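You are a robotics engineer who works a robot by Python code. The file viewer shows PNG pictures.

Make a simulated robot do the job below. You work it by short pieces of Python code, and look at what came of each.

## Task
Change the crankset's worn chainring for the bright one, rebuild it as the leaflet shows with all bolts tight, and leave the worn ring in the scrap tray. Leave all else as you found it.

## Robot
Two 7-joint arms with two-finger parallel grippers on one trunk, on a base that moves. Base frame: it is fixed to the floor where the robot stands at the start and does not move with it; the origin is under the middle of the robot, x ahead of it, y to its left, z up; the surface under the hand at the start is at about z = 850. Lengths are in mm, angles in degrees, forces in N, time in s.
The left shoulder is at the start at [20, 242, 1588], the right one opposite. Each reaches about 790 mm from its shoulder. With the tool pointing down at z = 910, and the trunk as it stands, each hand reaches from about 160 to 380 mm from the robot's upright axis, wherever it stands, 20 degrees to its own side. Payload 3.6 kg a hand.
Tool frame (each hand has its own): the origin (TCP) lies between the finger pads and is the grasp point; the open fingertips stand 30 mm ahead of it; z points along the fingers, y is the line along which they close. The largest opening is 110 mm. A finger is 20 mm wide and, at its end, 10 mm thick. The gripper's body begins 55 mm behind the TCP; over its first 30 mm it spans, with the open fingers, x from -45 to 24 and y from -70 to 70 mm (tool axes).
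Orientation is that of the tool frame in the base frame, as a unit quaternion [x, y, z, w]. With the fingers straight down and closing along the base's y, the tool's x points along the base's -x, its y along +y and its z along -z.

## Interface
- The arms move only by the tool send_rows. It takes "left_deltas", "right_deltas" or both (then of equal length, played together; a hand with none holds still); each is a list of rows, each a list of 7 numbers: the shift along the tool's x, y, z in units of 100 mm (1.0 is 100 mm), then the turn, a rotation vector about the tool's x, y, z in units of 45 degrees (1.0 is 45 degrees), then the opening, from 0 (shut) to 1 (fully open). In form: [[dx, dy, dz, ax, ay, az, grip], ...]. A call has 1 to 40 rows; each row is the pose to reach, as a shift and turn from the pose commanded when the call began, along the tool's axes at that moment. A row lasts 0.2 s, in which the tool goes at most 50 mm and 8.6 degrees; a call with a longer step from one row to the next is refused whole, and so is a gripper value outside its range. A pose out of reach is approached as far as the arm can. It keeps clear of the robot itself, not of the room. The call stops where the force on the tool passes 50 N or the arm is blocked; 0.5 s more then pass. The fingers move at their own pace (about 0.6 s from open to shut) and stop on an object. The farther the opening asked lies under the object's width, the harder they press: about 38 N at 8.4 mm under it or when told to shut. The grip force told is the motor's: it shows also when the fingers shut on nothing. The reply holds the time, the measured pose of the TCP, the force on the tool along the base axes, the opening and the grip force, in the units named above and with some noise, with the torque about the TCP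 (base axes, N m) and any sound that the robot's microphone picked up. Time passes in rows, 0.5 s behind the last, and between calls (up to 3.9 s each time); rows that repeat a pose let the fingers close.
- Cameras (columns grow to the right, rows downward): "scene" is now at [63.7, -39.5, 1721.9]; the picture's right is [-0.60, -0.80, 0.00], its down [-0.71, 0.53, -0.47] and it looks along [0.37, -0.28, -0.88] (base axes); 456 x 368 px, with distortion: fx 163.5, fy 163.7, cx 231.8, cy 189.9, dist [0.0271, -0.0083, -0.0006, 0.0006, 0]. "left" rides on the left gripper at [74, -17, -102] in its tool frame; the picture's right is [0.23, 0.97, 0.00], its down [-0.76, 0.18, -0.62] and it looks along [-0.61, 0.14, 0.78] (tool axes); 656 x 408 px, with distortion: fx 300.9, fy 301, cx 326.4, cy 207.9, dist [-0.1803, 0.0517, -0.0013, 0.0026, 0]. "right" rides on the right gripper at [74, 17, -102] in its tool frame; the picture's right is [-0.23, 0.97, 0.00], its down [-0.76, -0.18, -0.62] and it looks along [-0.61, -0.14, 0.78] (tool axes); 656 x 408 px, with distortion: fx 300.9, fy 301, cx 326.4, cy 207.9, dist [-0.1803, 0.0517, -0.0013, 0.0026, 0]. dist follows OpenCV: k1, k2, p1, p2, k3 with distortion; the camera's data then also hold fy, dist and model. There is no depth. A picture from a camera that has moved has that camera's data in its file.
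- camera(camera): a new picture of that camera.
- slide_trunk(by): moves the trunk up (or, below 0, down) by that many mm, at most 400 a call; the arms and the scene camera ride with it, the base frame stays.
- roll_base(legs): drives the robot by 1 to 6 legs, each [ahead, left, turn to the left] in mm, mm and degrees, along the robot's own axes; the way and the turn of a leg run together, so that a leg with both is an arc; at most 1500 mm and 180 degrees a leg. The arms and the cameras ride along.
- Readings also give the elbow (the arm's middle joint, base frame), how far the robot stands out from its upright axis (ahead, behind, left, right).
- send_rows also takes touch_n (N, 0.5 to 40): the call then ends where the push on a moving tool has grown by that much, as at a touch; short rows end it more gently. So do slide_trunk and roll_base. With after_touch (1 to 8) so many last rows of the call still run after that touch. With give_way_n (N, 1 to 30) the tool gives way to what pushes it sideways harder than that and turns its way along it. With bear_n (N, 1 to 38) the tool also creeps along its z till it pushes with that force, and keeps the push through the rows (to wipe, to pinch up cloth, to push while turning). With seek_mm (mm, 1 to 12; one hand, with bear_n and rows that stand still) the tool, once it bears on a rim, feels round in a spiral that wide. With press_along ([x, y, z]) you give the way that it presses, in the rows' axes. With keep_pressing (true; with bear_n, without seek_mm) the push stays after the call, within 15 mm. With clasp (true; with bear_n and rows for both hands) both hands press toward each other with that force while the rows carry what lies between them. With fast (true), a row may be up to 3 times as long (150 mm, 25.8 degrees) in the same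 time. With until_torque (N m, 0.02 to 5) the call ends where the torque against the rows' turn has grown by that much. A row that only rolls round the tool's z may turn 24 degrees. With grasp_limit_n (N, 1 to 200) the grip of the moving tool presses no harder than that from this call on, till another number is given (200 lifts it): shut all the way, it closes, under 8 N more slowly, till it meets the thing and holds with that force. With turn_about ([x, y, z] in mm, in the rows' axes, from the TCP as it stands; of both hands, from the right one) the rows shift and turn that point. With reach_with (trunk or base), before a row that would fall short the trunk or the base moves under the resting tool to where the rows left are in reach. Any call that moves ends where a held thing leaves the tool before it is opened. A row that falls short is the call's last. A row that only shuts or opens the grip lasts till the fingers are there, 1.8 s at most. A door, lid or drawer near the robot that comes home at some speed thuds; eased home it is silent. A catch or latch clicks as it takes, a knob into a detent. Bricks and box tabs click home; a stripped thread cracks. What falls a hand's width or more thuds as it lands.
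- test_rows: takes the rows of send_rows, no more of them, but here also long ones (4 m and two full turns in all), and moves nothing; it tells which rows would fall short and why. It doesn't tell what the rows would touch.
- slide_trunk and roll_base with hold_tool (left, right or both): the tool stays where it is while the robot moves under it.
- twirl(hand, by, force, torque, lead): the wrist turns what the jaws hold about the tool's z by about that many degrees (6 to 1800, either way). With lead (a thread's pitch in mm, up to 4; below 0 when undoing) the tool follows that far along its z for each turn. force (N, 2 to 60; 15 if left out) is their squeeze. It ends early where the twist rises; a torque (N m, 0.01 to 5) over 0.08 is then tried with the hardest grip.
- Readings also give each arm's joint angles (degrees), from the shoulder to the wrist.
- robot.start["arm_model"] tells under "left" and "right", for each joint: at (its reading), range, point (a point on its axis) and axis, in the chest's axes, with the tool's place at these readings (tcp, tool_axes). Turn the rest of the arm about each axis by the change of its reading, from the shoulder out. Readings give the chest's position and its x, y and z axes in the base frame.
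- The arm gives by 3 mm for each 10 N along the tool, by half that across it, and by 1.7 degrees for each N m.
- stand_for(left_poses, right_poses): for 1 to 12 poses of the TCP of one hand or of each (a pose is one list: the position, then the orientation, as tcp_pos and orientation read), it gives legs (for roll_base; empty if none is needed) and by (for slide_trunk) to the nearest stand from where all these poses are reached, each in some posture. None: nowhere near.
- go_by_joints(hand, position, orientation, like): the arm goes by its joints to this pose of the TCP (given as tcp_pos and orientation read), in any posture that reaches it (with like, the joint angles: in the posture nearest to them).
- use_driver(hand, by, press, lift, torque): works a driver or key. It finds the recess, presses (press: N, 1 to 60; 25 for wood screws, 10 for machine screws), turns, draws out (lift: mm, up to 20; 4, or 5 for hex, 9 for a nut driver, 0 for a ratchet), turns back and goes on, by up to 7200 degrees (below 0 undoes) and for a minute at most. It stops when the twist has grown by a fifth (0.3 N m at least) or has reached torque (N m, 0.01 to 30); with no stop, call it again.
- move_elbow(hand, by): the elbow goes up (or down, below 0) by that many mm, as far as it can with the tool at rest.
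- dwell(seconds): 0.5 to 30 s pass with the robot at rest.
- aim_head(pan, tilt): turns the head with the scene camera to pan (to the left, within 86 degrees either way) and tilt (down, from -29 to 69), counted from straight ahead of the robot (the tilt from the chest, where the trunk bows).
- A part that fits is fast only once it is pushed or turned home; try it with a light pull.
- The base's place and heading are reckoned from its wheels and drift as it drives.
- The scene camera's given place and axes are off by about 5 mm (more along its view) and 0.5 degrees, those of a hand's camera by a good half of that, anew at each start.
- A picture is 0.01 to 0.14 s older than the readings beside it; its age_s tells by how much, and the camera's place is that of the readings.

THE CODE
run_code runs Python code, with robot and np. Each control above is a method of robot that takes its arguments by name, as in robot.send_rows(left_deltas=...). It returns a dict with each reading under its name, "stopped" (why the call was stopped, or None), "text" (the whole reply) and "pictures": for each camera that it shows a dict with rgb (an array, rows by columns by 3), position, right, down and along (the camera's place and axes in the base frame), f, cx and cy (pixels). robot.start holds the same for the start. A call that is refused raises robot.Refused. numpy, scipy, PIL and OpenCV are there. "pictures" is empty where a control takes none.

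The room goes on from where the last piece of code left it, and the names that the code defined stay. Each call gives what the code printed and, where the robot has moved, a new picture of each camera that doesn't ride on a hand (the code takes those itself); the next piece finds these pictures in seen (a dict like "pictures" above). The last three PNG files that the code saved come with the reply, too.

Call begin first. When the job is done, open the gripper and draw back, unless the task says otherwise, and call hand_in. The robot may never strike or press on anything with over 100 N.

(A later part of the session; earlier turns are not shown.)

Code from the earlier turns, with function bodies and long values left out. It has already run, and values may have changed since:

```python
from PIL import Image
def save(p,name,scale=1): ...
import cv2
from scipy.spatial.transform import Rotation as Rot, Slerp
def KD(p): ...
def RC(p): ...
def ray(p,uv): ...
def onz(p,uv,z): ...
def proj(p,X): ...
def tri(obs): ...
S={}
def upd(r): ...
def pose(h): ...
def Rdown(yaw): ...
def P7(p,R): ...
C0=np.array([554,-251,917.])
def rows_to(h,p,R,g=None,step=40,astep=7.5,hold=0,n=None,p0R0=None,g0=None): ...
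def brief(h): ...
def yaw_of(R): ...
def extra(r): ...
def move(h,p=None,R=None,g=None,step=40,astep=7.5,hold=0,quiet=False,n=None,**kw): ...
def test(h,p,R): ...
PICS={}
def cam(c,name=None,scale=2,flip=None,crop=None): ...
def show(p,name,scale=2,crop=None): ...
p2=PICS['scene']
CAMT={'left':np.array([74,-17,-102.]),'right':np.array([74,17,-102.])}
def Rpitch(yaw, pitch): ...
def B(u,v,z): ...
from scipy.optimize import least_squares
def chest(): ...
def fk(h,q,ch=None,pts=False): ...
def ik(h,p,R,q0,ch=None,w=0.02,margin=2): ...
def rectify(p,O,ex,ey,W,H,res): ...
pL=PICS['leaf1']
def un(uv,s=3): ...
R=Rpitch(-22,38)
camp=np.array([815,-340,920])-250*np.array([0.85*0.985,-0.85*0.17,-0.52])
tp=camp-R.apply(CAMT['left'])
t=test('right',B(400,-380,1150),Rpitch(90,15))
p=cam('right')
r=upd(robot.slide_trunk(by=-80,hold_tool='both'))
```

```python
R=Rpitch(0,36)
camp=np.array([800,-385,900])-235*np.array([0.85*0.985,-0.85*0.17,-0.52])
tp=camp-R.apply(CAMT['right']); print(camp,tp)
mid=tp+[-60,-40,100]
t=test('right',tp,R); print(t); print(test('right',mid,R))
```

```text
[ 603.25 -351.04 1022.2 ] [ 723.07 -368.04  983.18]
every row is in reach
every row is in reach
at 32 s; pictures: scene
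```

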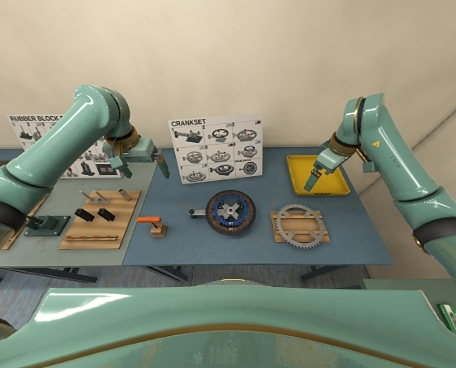

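```python
move('right',mid,R); move('right',tp,R,hold=1)
p=cam('right'); PICS['leaf2']=p
Image.fromarray(p['rgb']).rotate(180).crop((0,120,656,408)).resize((1968,864),Image.BICUBIC).save('leaf2.png')
tp2=tp+np.array([25,140,20])
move('right',tp2,R,hold=1)
p=cam('right'); PICS['leaf3']=p
Image.fromarray(p['rgb']).rotate(180).crop((0,120,656,408)).resize((1968,864),Image.BICUBIC).save('leaf3.png')
```

```text
right: p=[ 659.5 -405.7 1084.3] zax=[0.586, 0.004, -0.81] yaw=0.0 F=[-0.2, 0.5, -0.6] T=[0.0, 0.0, -0.01] gap=110.0 gf=0.1 stop=None right joints allow a turn about the tool's z of: [0.0, -330.0]
right: p=[ 726.8 -373.   982.1] zax=[0.589, -0.001, -0.808] yaw=0.2 F=[0.3, 0.1, -0.4] T=[0.01, -0.01, 0.03] gap=110.0 gf=0.1 stop=None right joints allow a turn about the tool's z of: [0.0, -330.0]
right: p=[ 739.1 -287.8  992.7] zax=[0.591, -0.001, -0.807] yaw=0.2 F=[-0.8, -1.2, 0.4] T=[-0.03, 0.02, -0.01] gap=110.0 gf=0.1 stop=None right hand out of reach, approached as far as the arm can: row 3 (row 3: the arm would meet the robot's body; short by 24.0 mm and 0.0 degrees) | right joints allow a turn about the tool's z of: [0.0, -350.0]
at 37 s; pictures: scene, leaf2.png, leaf3.png
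```

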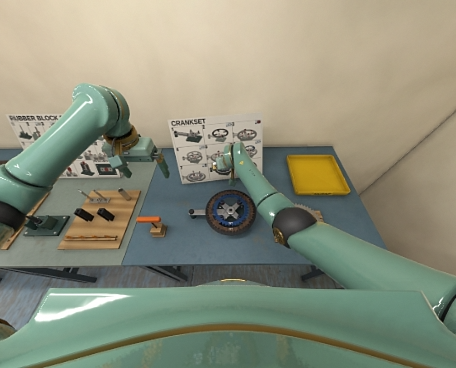

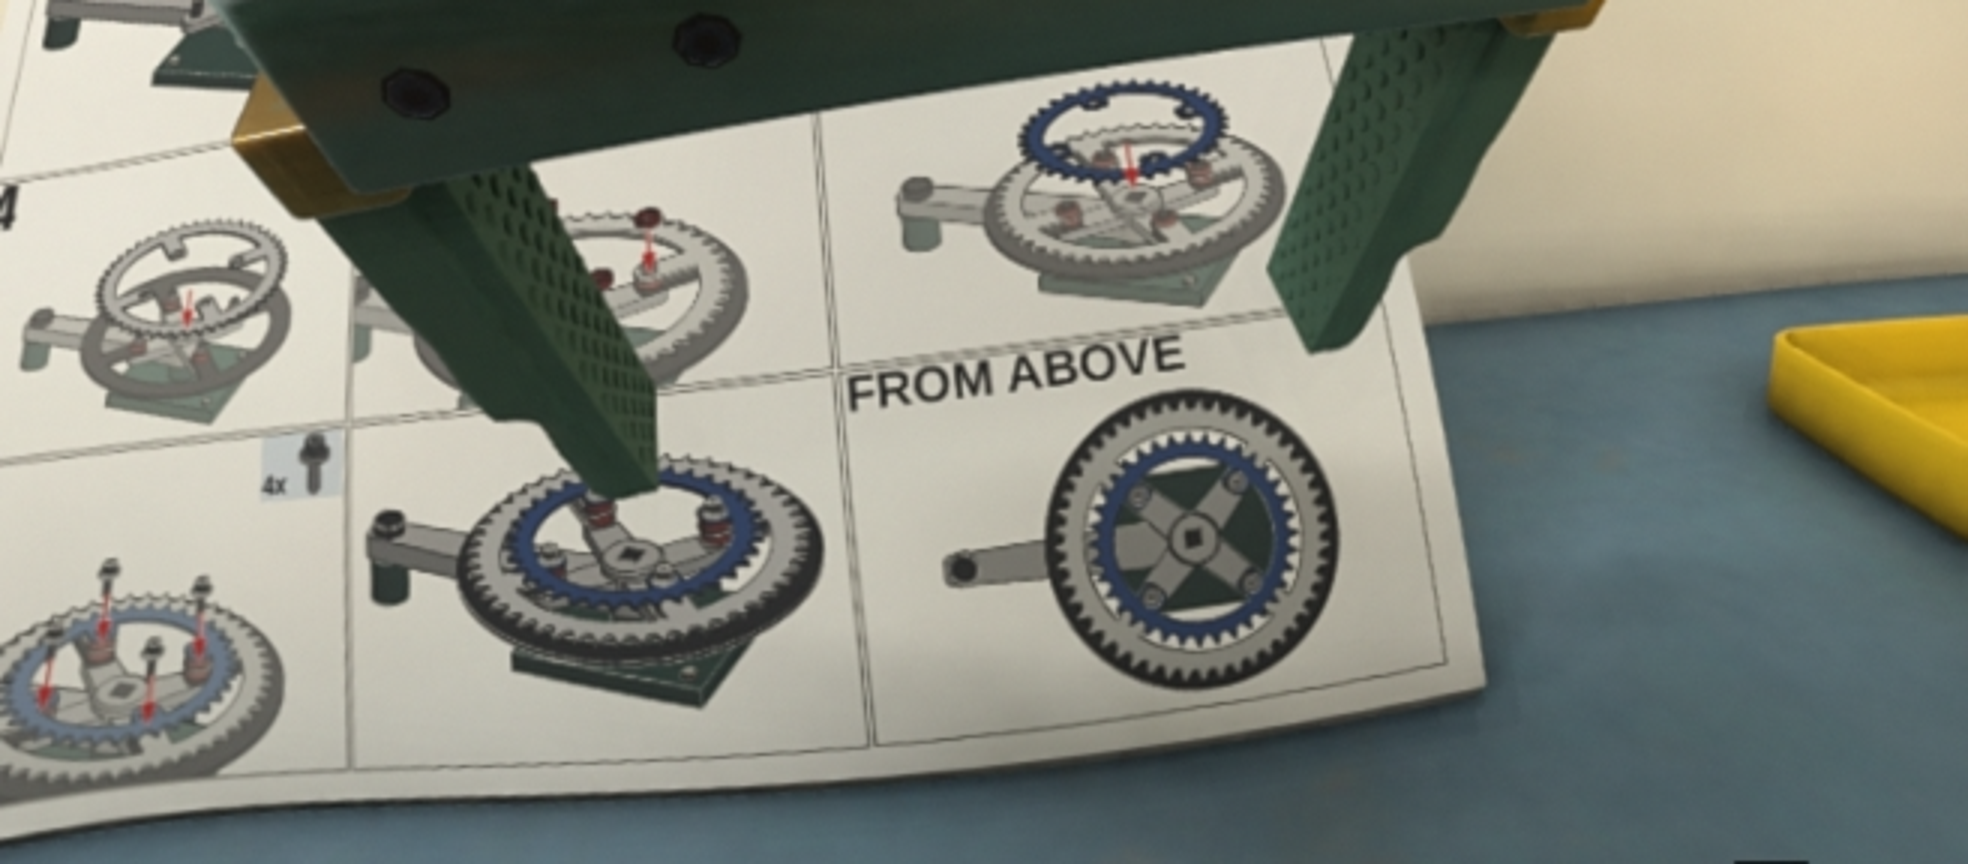

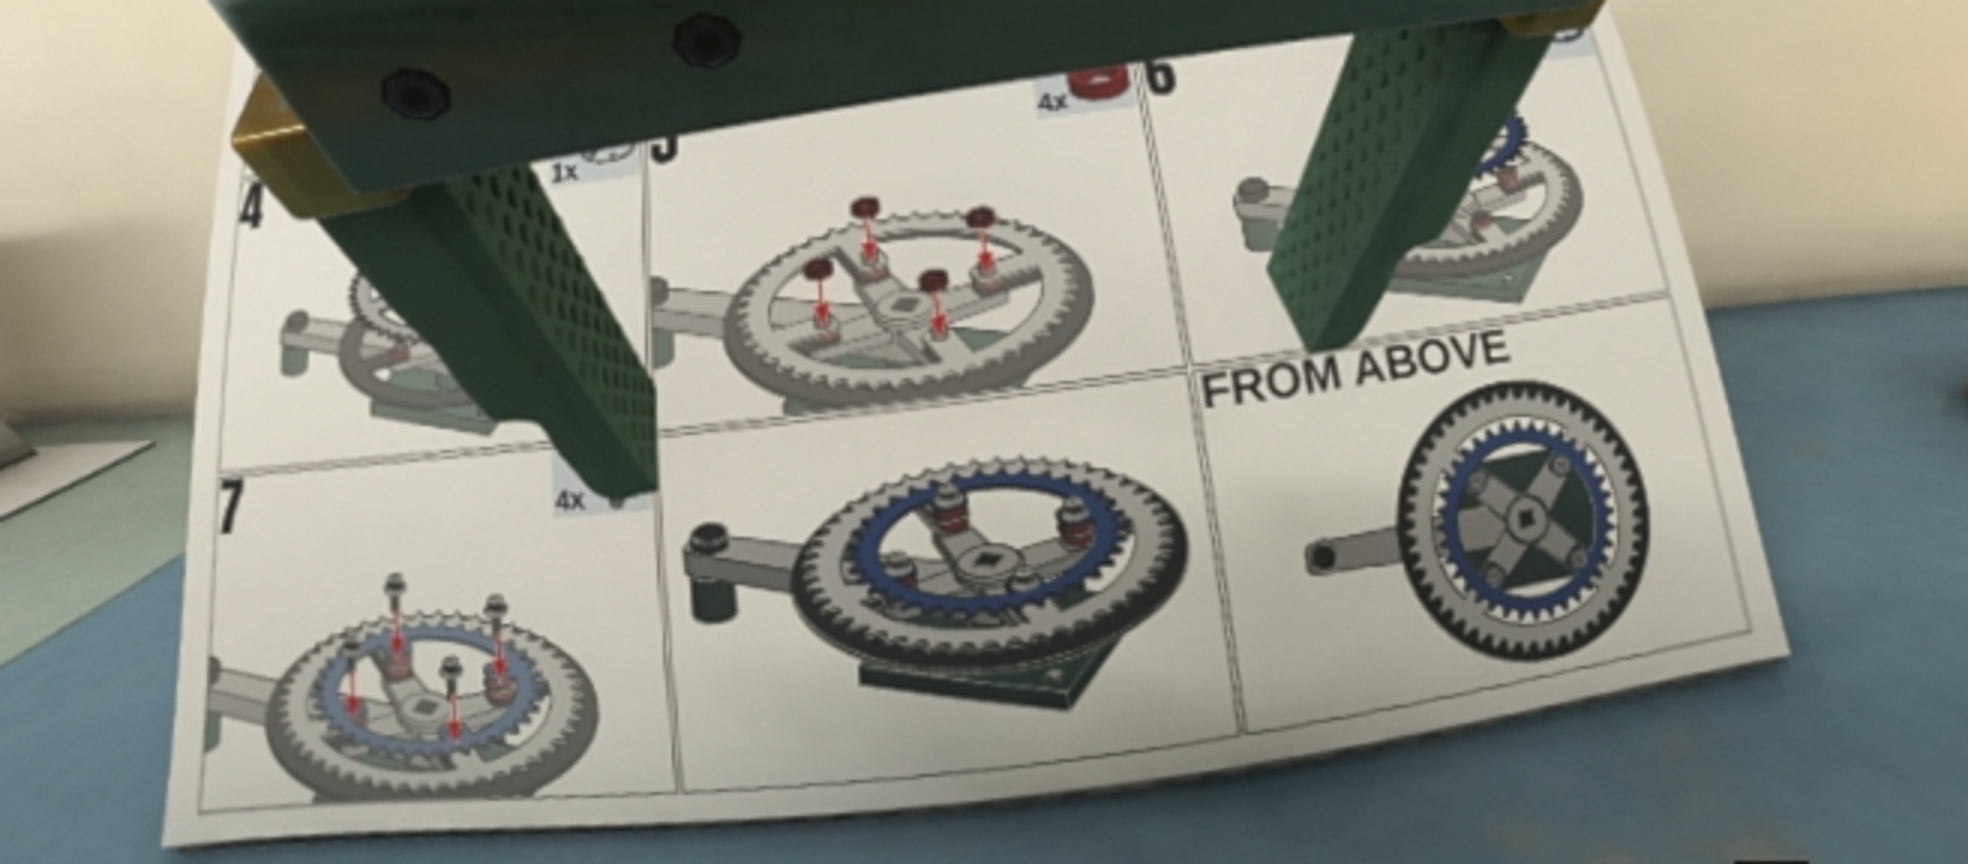

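```python
print(S['right_elbow'],S['right_joint angles'])
move('right',[660,-380,1080],Rpitch(0,25))
print(S['right_elbow'],S['right_joint angles'])
move('right',C0+[0,0,100],Rdown(0),hold=1)
print(S['right_elbow'],S['right_joint angles'])
def snap(h,name,scale=3,crop=(0,0,656,290)):
    p=cam(h); p['tcp']=pose(h); PICS[name]=p
    show(p,name,scale,crop); return p
snap('right','c1')
```

```text
[345.0, -327.8, 1173.7] [41.6, -17.9, -19.5, 47.6, 156.1, 64.4, 172.5]
right: p=[ 660.4 -376.5 1082.9] zax=[0.42, -0.001, -0.908] yaw=-0.2 F=[0.6, -0.3, 0.4] T=[0.0, -0.02, 0.03] gap=110.0 gf=0.2 stop=None right joints allow a turn about the tool's z of: [30.0, -330.0]
[313.5, -378.5, 1145.2] [36.2, -7.8, -15.5, 83.6, 144.5, 115.0, 142.5]
right: p=[ 551.2 -248.4 1014.8] zax=[0.004, 0.002, -1.0] yaw=0.1 F=[-0.4, 1.0, 0.6] T=[0.03, 0.0, -0.04] gap=110.0 gf=0.0 stop=None right joints allow a turn about the tool's z of: [10.0, -340.0]
[290.9, -348.1, 1125.6] [30.2, -10.0, -36.0, 83.2, 131.6, 145.5, 143.5]
at 40 s; pictures: scene, c1.png
```

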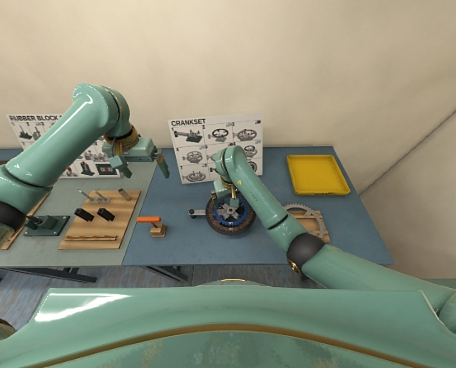

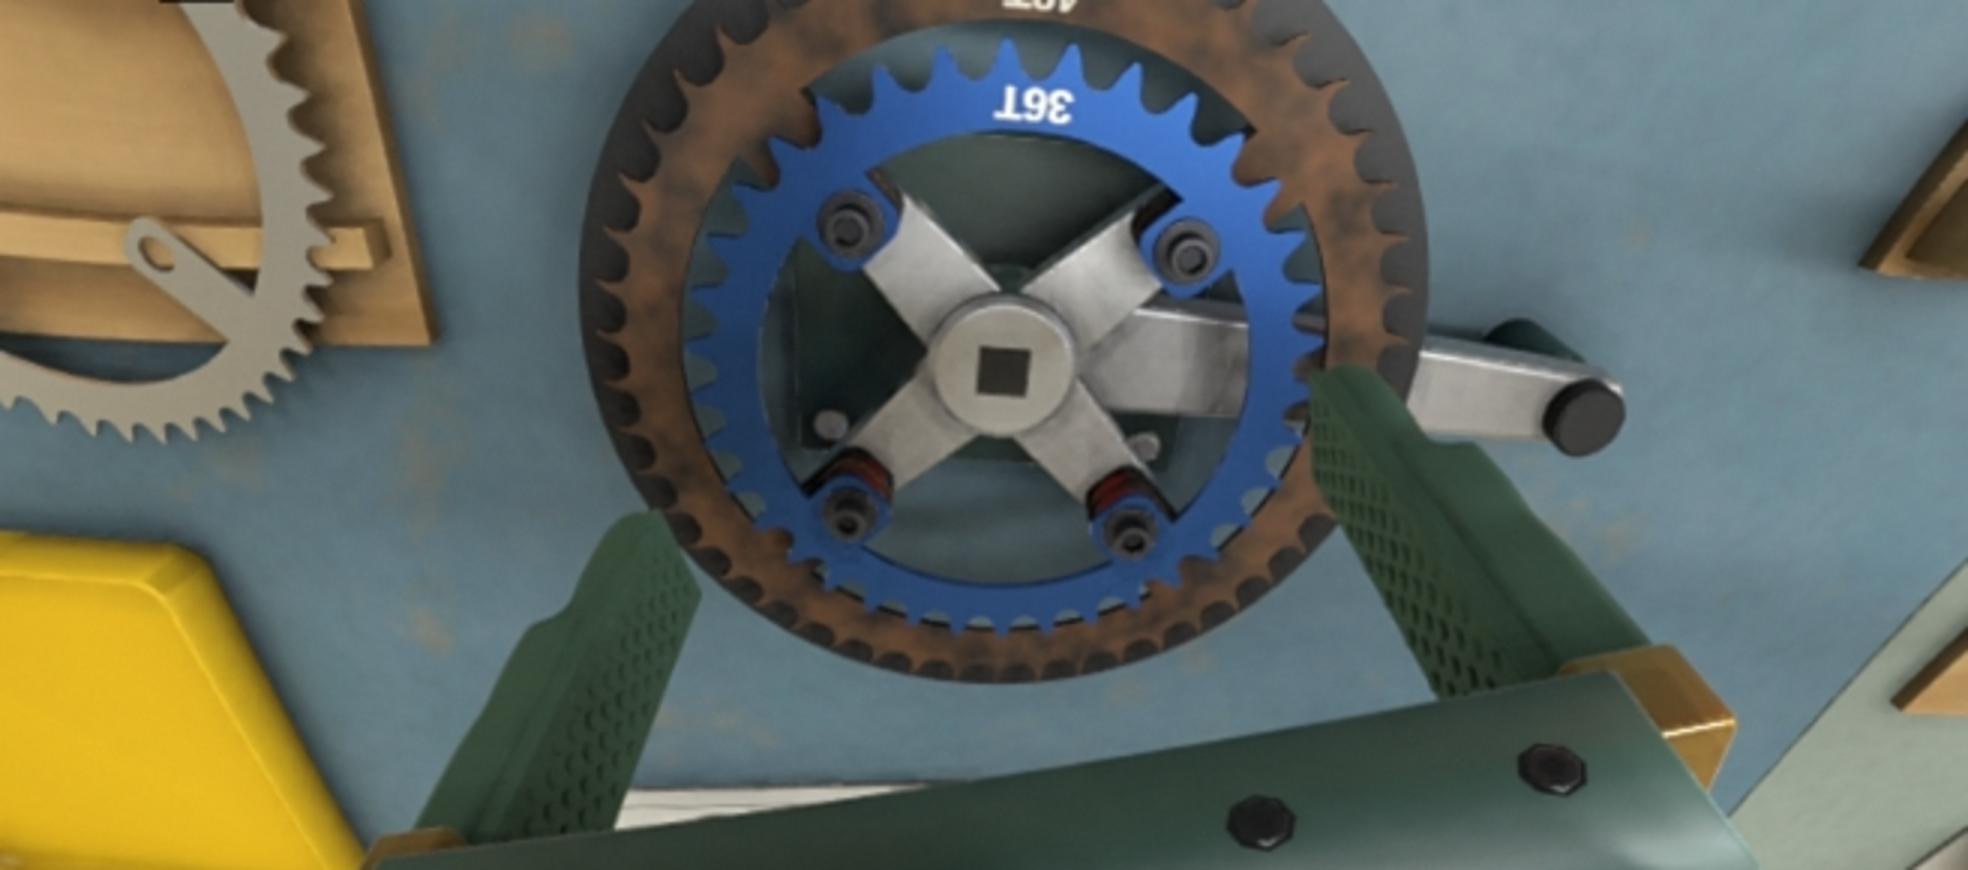

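```python
def goto(h,p=None,R=None,g=None,tol=0.4,quiet=False,it=3,**kw):
    p0,R0=pose(h)
    p=p0 if p is None else np.array(p,float); R=R0 if R is None else R
    r=move(h,p,R,g,hold=1,quiet=True,**kw)
    for i in range(it):
        if r['stopped'] or 'out of reach' in r['text']: break
        p1,R1=pose(h)
        if np.linalg.norm(p1-p)<tol and (R1.inv()*R).magnitude()<np.radians(0.25): break
        r=move(h,p,R,g,hold=1,quiet=True)
    if not quiet or 'out of reach' in r['text']: print(brief(h),extra(r))
    return r
views=[(0,[-20,0,85]),(45,[0,0,70]),(90,[0,-10,110]),(135,[0,0,70]),(180,[15,0,90])]
for i,(yw,d) in enumerate(views):
    goto('right',C0+d,Rdown(yw))
    p=cam('right'); p['tcp']=pose('right'); PICS[f'rc{i}']=p
def mosaic(names,fn,cols=2,scale=1.5,crop=(0,0,656,290)):
    ims=[Image.fromarray(PICS[n]['rgb']).crop(crop) for n in names]
    w,h=int(ims[0].width*scale),int(ims[0].height*scale)
    M=Image.new('RGB',(w*cols,h*((len(ims)+cols-1)//cols)))
    for i,im in enumerate(ims): M.paste(im.resize((w,h),Image.BICUBIC),((i%cols)*w,(i//cols)*h))
    M.save(fn)
mosaic([f'rc{i}' for i in range(5)],'m.png')
```

```text
right: p=[ 533.  -251.5 1001.3] zax=[-0.002, -0.002, -1.0] yaw=-0.3 F=[0.1, -0.1, -0.7] T=[-0.02, -0.02, 0.01] gap=110.0 gf=0.0 stop=None right joints allow a turn about the tool's z of: [10.0, -340.0]
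right: p=[ 553.1 -249.9  986.7] zax=[-0.001, -0.003, -1.0] yaw=45.2 F=[-0.9, -0.1, 0.2] T=[0.01, 0.0, 0.01] gap=110.0 gf=0.1 stop=None right joints allow a turn about the tool's z of: [20.0, -290.0]
right: p=[ 552.9 -260.6 1027.8] zax=[0.006, -0.0, -1.0] yaw=89.8 F=[-0.4, -0.1, 0.2] T=[0.01, -0.03, -0.01] gap=110.0 gf=0.0 stop=None right joints allow a turn about the tool's z of: [70.0, -250.0]
right: p=[ 553.1 -250.9  986.7] zax=[-0.004, 0.006, -1.0] yaw=134.8 F=[0.4, -0.1, 0.0] T=[-0.02, -0.01, 0.0] gap=110.0 gf=0.1 stop=None right joints allow a turn about the tool's z of: [20.0, -200.0]
right: p=[ 569.8 -251.2 1008.7] zax=[-0.004, -0.002, -1.0] yaw=179.8 F=[0.0, 0.4, 0.6] T=[0.0, 0.01, -0.01] gap=110.0 gf=0.1 stop=None right joints allow a turn about the tool's z of: [40.0, -160.0]
at 58 s; pictures: scene, m.png
```

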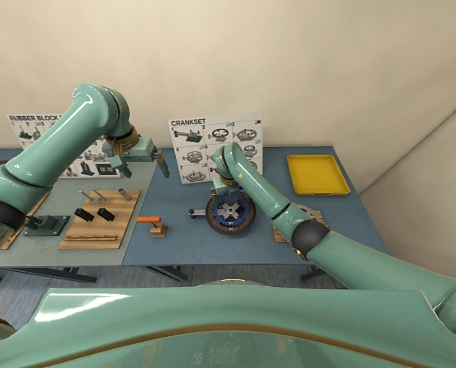

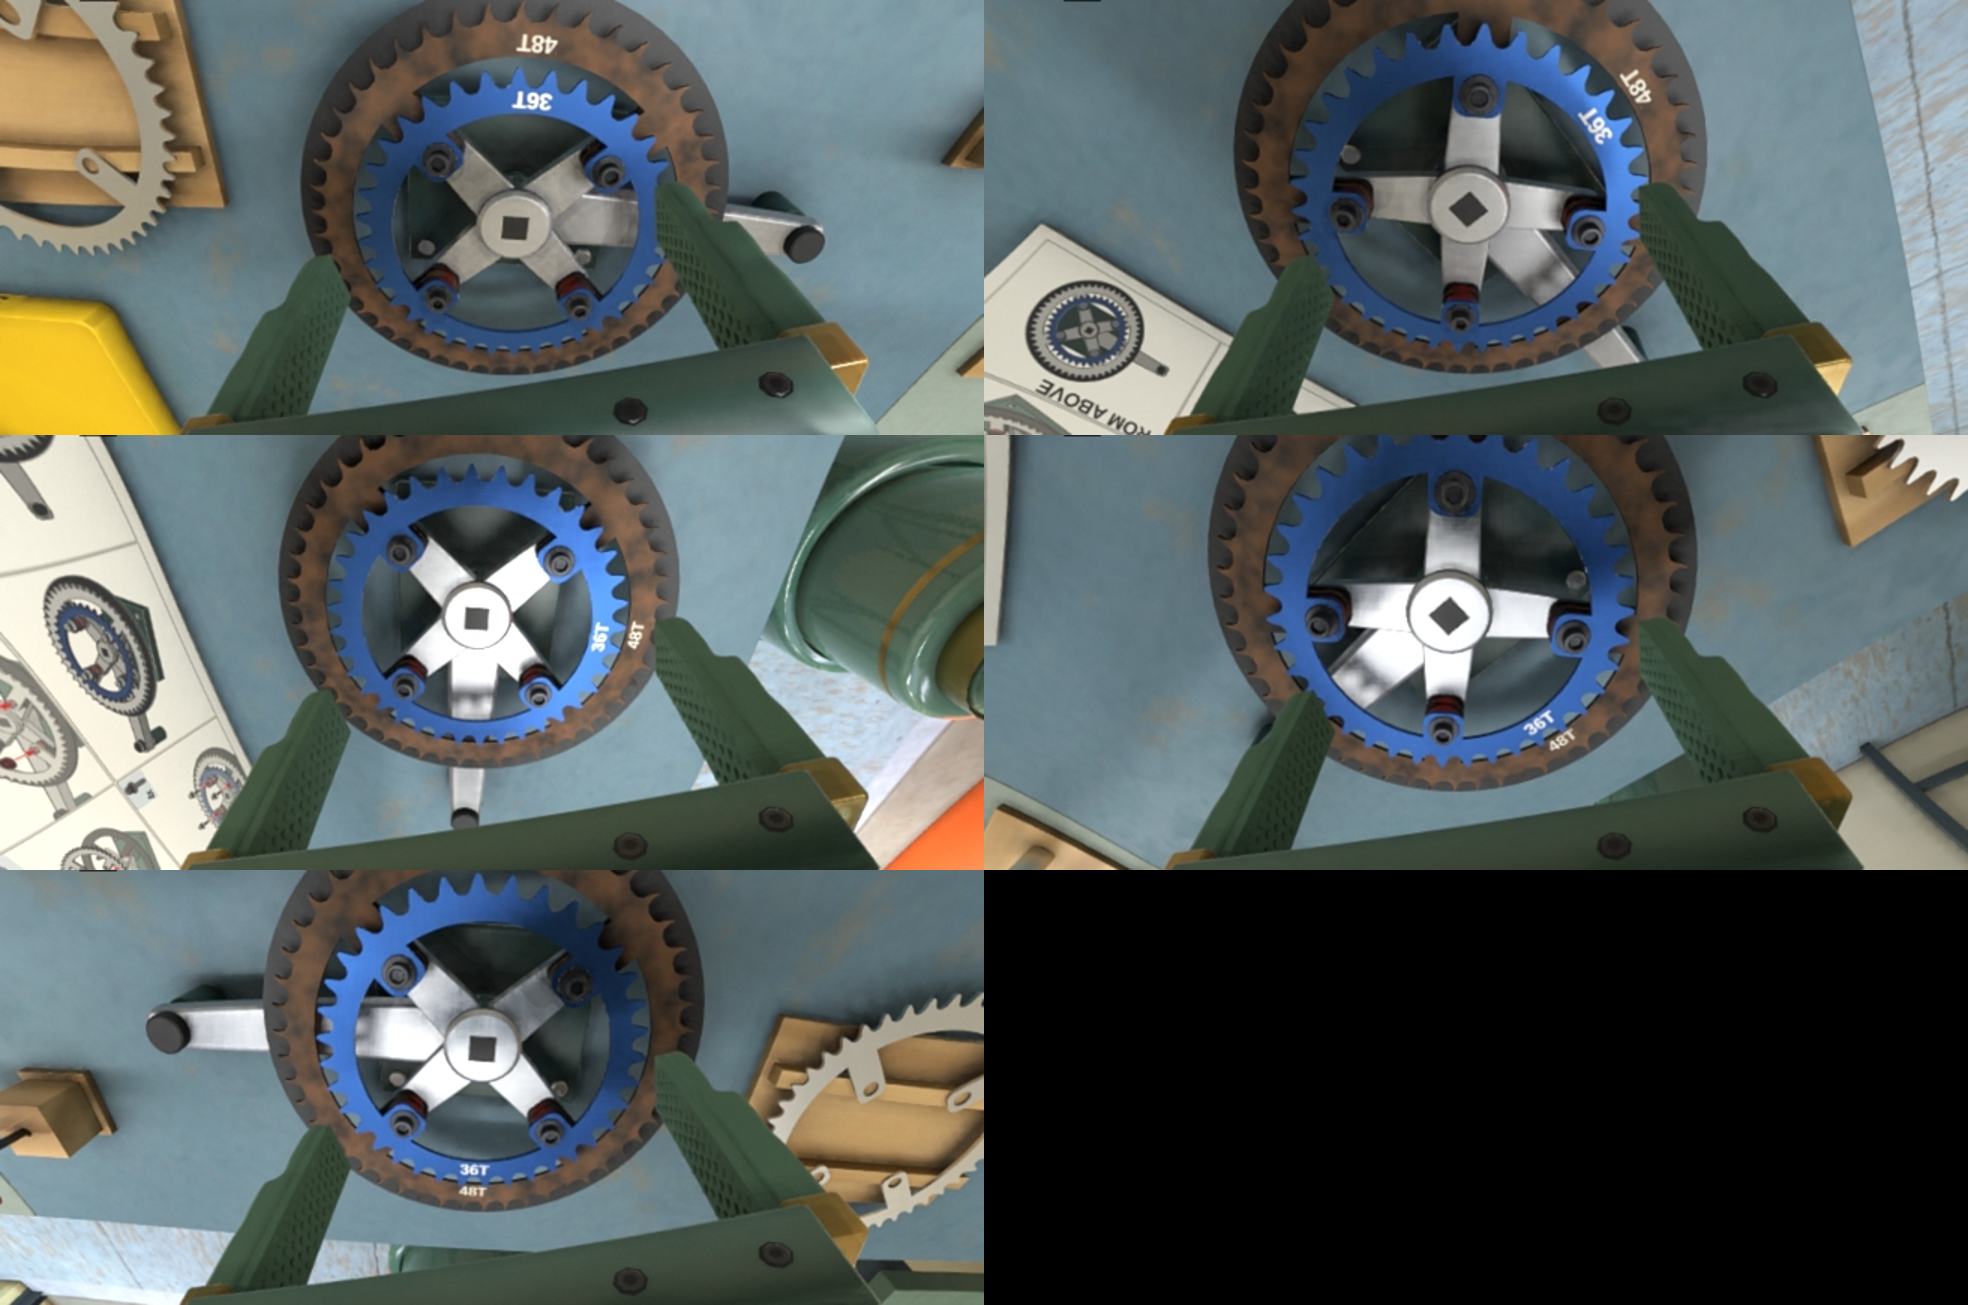

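```python
CAL={'left':np.zeros(6),'right':np.zeros(6)}
def fixp(p,c):
    R=RC(p).T  # cam->base
    Rn=R@Rot.from_rotvec(np.radians(c[3:6])).as_matrix()
    q=dict(p); q['position']=np.array(p['position'])+R@c[:3]; q['right'],q['down'],q['along']=Rn.T
    return q
def top(p,X,half,res,img=None):
    # top view: image up = +x, image left = +y
    s=np.arange(-half,half+1e-6,res)
    G=np.array(X,float)+(-s[:,None,None])*np.array([1.,0,0])+(-s[None,:,None])*np.array([0,1.,0])
    uv=proj(p,G.reshape(-1,3)).reshape(len(s),len(s),2).astype(np.float32)
    return cv2.remap(p['rgb'] if img is None else img,uv[...,0],uv[...,1],cv2.INTER_CUBIC)
def mo(i,x,y): return np.array([(x-984*(i%2))/1.5-0.17,(y-435*(i//2))/1.5-0.17])
obs={'sq':[(515,229),(1468,209),(476,619),(1449,615),(482,1049)],
 'NR':[(437,162),(1479,95),(561,564),(1573,638),(550,1135)],
 'NL':[(609,173),(1587,232),(538,694),(1443,734),(402,1126)],
 'FL':[(579,311),(1460,322),(405,688),(1324,624),(397,974)],
 'FR':[(437,301),(1344,214),(400,552),(1455,491),(576,987)],
 't36':[(532,101),(1595,127),(599,637),(1538,723),(474,1170)],
 't48':[(537,45),(1635,87),(636,635),(1561,741),(472,1191)]}
V=[PICS[f'rc{i}'] for i in range(5)]
O={k:[(i,mo(i,*xy)) for i,xy in enumerate(v)] for k,v in obs.items()}
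def bundle(V,O,c0):
    ks=list(O); X0=[tri([(fixp(V[i],c0),uv) for i,uv in O[k]])[0] for k in ks]
    def f(x):
        c=x[:6]; Vs=[fixp(v,c) for v in V]; r=[]
        for j,k in enumerate(ks):
            for i,uv in O[k]: r+=list(proj(Vs[i],x[6+3*j:9+3*j])[0]-uv)
        return np.r_[r,c[:3]/3*0.4,c[3:]/0.3*0.4]
    s=least_squares(f,np.r_[c0,np.ravel(X0)],loss='soft_l1')
    return s.x[:6],{k:s.x[6+3*j:9+3*j] for j,k in enumerate(ks)},s.fun[:-6]
c,X,res=bundle(V,O,np.zeros(6)); print(c,X,res.std())
for k in O: print(k,tri([(V[i],uv) for i,uv in O[k]]))
ims=[top(fixp(v,c),[X['sq'][0],X['sq'][1],X['t36'][2]],115,0.36) for v in V]
Image.fromarray(np.vstack([np.hstack(ims[:3]),np.hstack(ims[3:]+[np.mean(ims,0).astype(np.uint8)])])).save('m.png')
```

```text
[-0.79  0.79  3.09 -0.    0.37 -0.05] {'sq': array([ 564.99, -245.5 ,  911.83]), 'NR': array([ 520.69, -268.52,  925.4 ]), 'NL': array([ 541.59, -201.3 ,  924.92]), 'FL': array([ 609.03, -222.31,  926.33]), 'FR': array([ 587.87, -289.82,  925.04]), 't36': array([ 506.81, -227.04,  922.71]), 't48': array([ 487.68, -221.23,  916.28])} 0.7672007552360204
sq (array([ 565.57, -245.54,  907.93]), [0.2703703863532915, 0.3310433163475901, 0.8747121185726592, 0.4946997663433789, 1.0740570922970496])
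NR (array([ 519.78, -269.09,  921.87]), [1.0239451321371098, 0.6730967434592122, 0.19107026505815408, 1.4947061658582808, 1.0690121759453661])
NL (array([ 541.6 , -199.95,  921.22]), [0.5106502746795117, 0.8402224135048216, 2.2107981770155622, 1.3924540140347592, 1.9010515246064106])
FL (array([ 610.59, -222.14,  923.32]), [0.8080968497787484, 1.177141707107832, 1.3547773343129328, 2.724912467513379, 1.7171793905784989])
FR (array([ 588.94, -291.3 ,  921.82]), [0.33881729902343516, 0.9631586183573938, 1.1317228407213087, 0.576688770664646, 1.8040228593909151])
t36 (array([ 505.7 , -226.34,  919.17]), [0.8187329361027957, 1.0648958381050335, 1.3903289268913746, 0.7198226910736697, 1.020319284994])
t48 (array([ 485.82, -220.16,  912.23]), [0.5211166264392038, 0.3726267841145906, 1.227354093939597, 0.7189594737148314, 0.8892041661919022])
at 58 s; pictures: m.png
```

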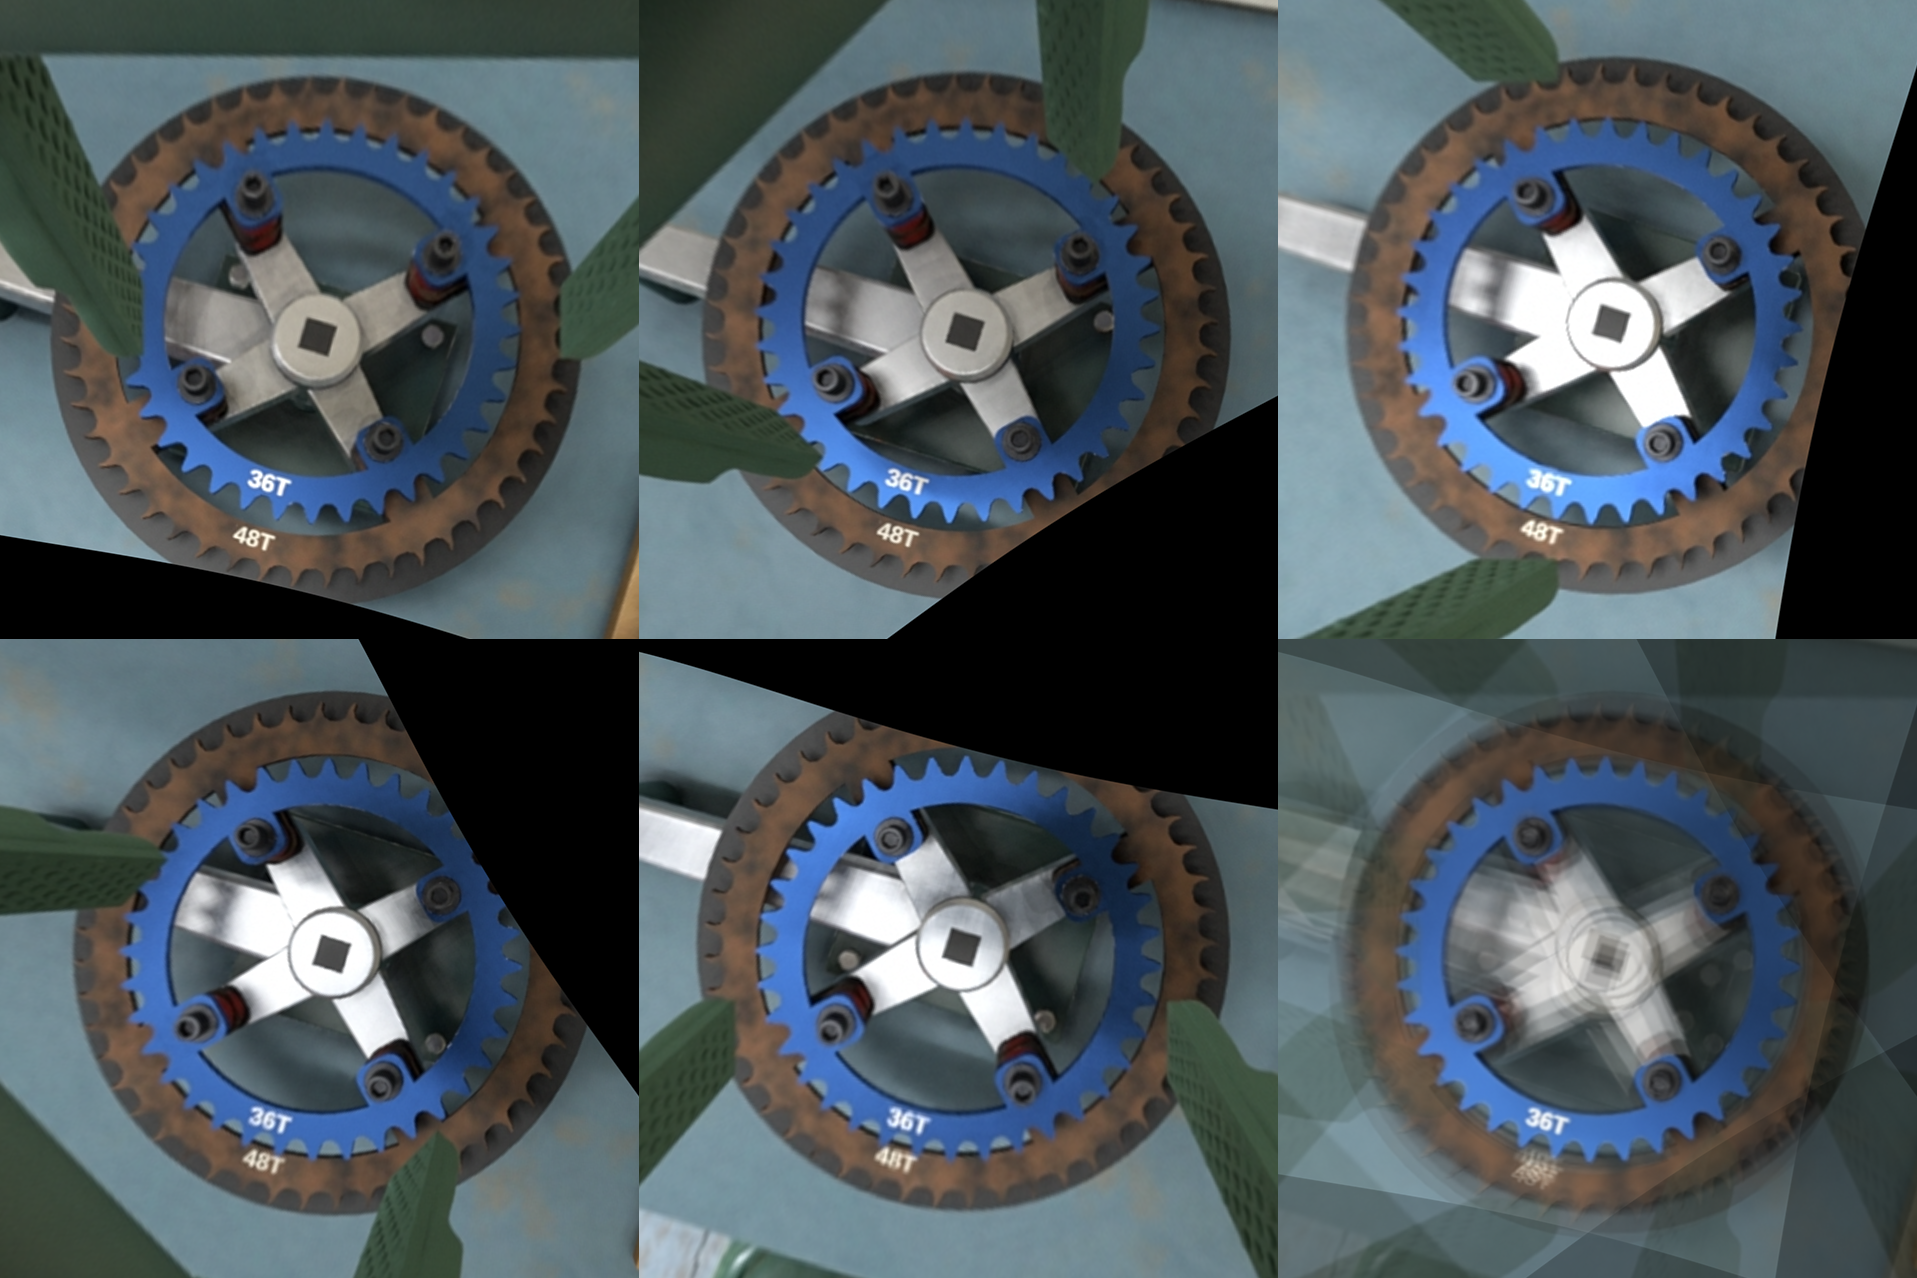

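```python
C0=np.array([565,-245.5,920.])
def view(h,name,p,R):
    r=move(h,p,R,hold=2,quiet=True)
    if 'out of reach' in r['text']: print(name,extra(r))
    q=cam(h); q['tcp']=pose(h); PICS[name]=q; return q
def Rtilt(yaw,pitch=0,roll=0):
    return Rot.from_euler('z',yaw,degrees=True)*Rot.from_euler('y',-pitch,degrees=True)*Rot.from_euler('x',roll,degrees=True)*Rot.from_quat([0,1,0,0])
vs=[([70,-30,95],Rtilt(120)),([-70,-30,90],Rtilt(70)),([0,-60,110],Rtilt(90,-15)),([-40,-60,70],Rtilt(45,20)),([-30,-10,60],Rtilt(10,25)),([-20,-70,90],Rtilt(10,0,15))]
for i,(d,R) in enumerate(vs):
    view('right',f'rc{i+5}',C0+d,R)
move('right',B(600,-350,1080),Rdown(20))
mosaic([f'rc{i}' for i in range(5,11)],'m.png')
```

```text
rc9 right hand out of reach, approached as far as the arm can: row 4 (row 4: the arm would meet the robot's body; short by 5.0 mm and 3.0 degrees) | right joints allow a turn about the tool's z of: [0.0, -330.0]
right: p=[ 463.1 -515.2 1079.1] zax=[0.007, -0.005, -1.0] yaw=19.9 F=[0.3, -0.8, -0.5] T=[0.02, -0.02, 0.0] gap=110.0 gf=0.1 stop=None right joints allow a turn about the tool's z of: [70.0, -280.0]
at 71 s; pictures: scene, m.png
```

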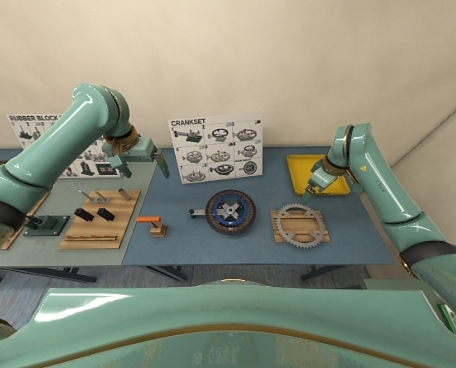

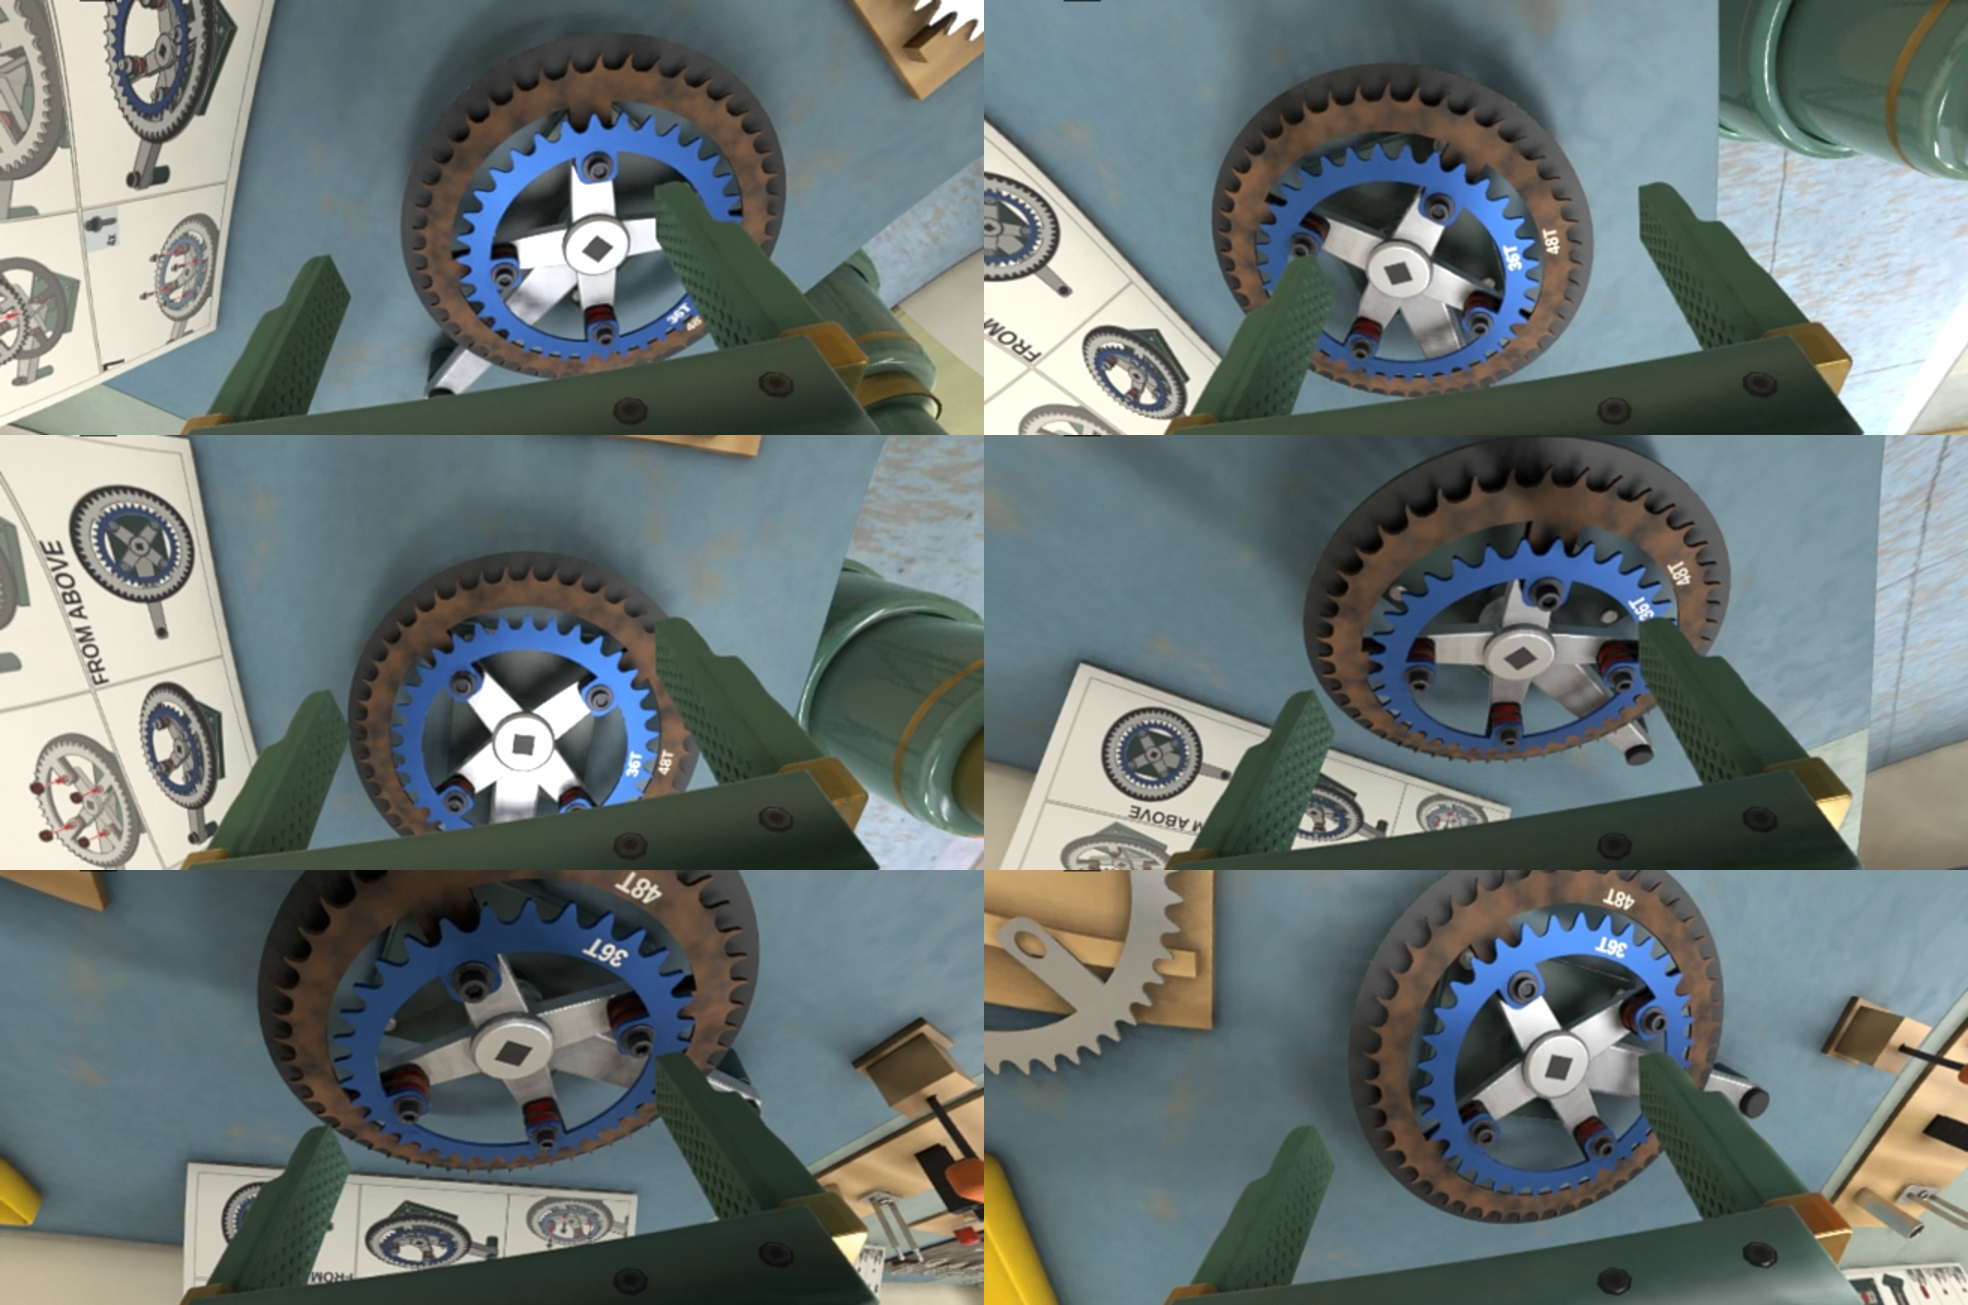

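```python
vs=[([-20,0,90],Rtilt(0)),([-30,-10,60],Rtilt(-30,25)),([-20,60,80],Rtilt(-60,15)),([-60,20,90],Rtilt(-90)),([0,50,110],Rtilt(-100,-12)),([50,20,80],Rtilt(-140)),([25,0,90],Rtilt(-190)),([0,20,75],Rtilt(-240))]
for i,(d,R) in enumerate(vs):
    view('left',f'lc{i}',C0+d,R)
move('left',B(560,130,1100),Rdown(-100))
print(S['left_joint angles'])
mosaic([f'lc{i}' for i in range(8)],'m.png')
```

```text
left: p=[ 572.2  -48.2 1101.1] zax=[-0.002, -0.007, -1.0] yaw=-100.1 F=[-0.2, -0.4, -1.0] T=[-0.01, 0.0, 0.0] gap=110.2 gf=0.1 stop=None left joints allow a turn about the tool's z of: [220.0, -150.0]
[68.6, 49.4, -80.0, 119.0, 108.8, -109.7, 21.5]
at 91 s; pictures: scene, m.png
```

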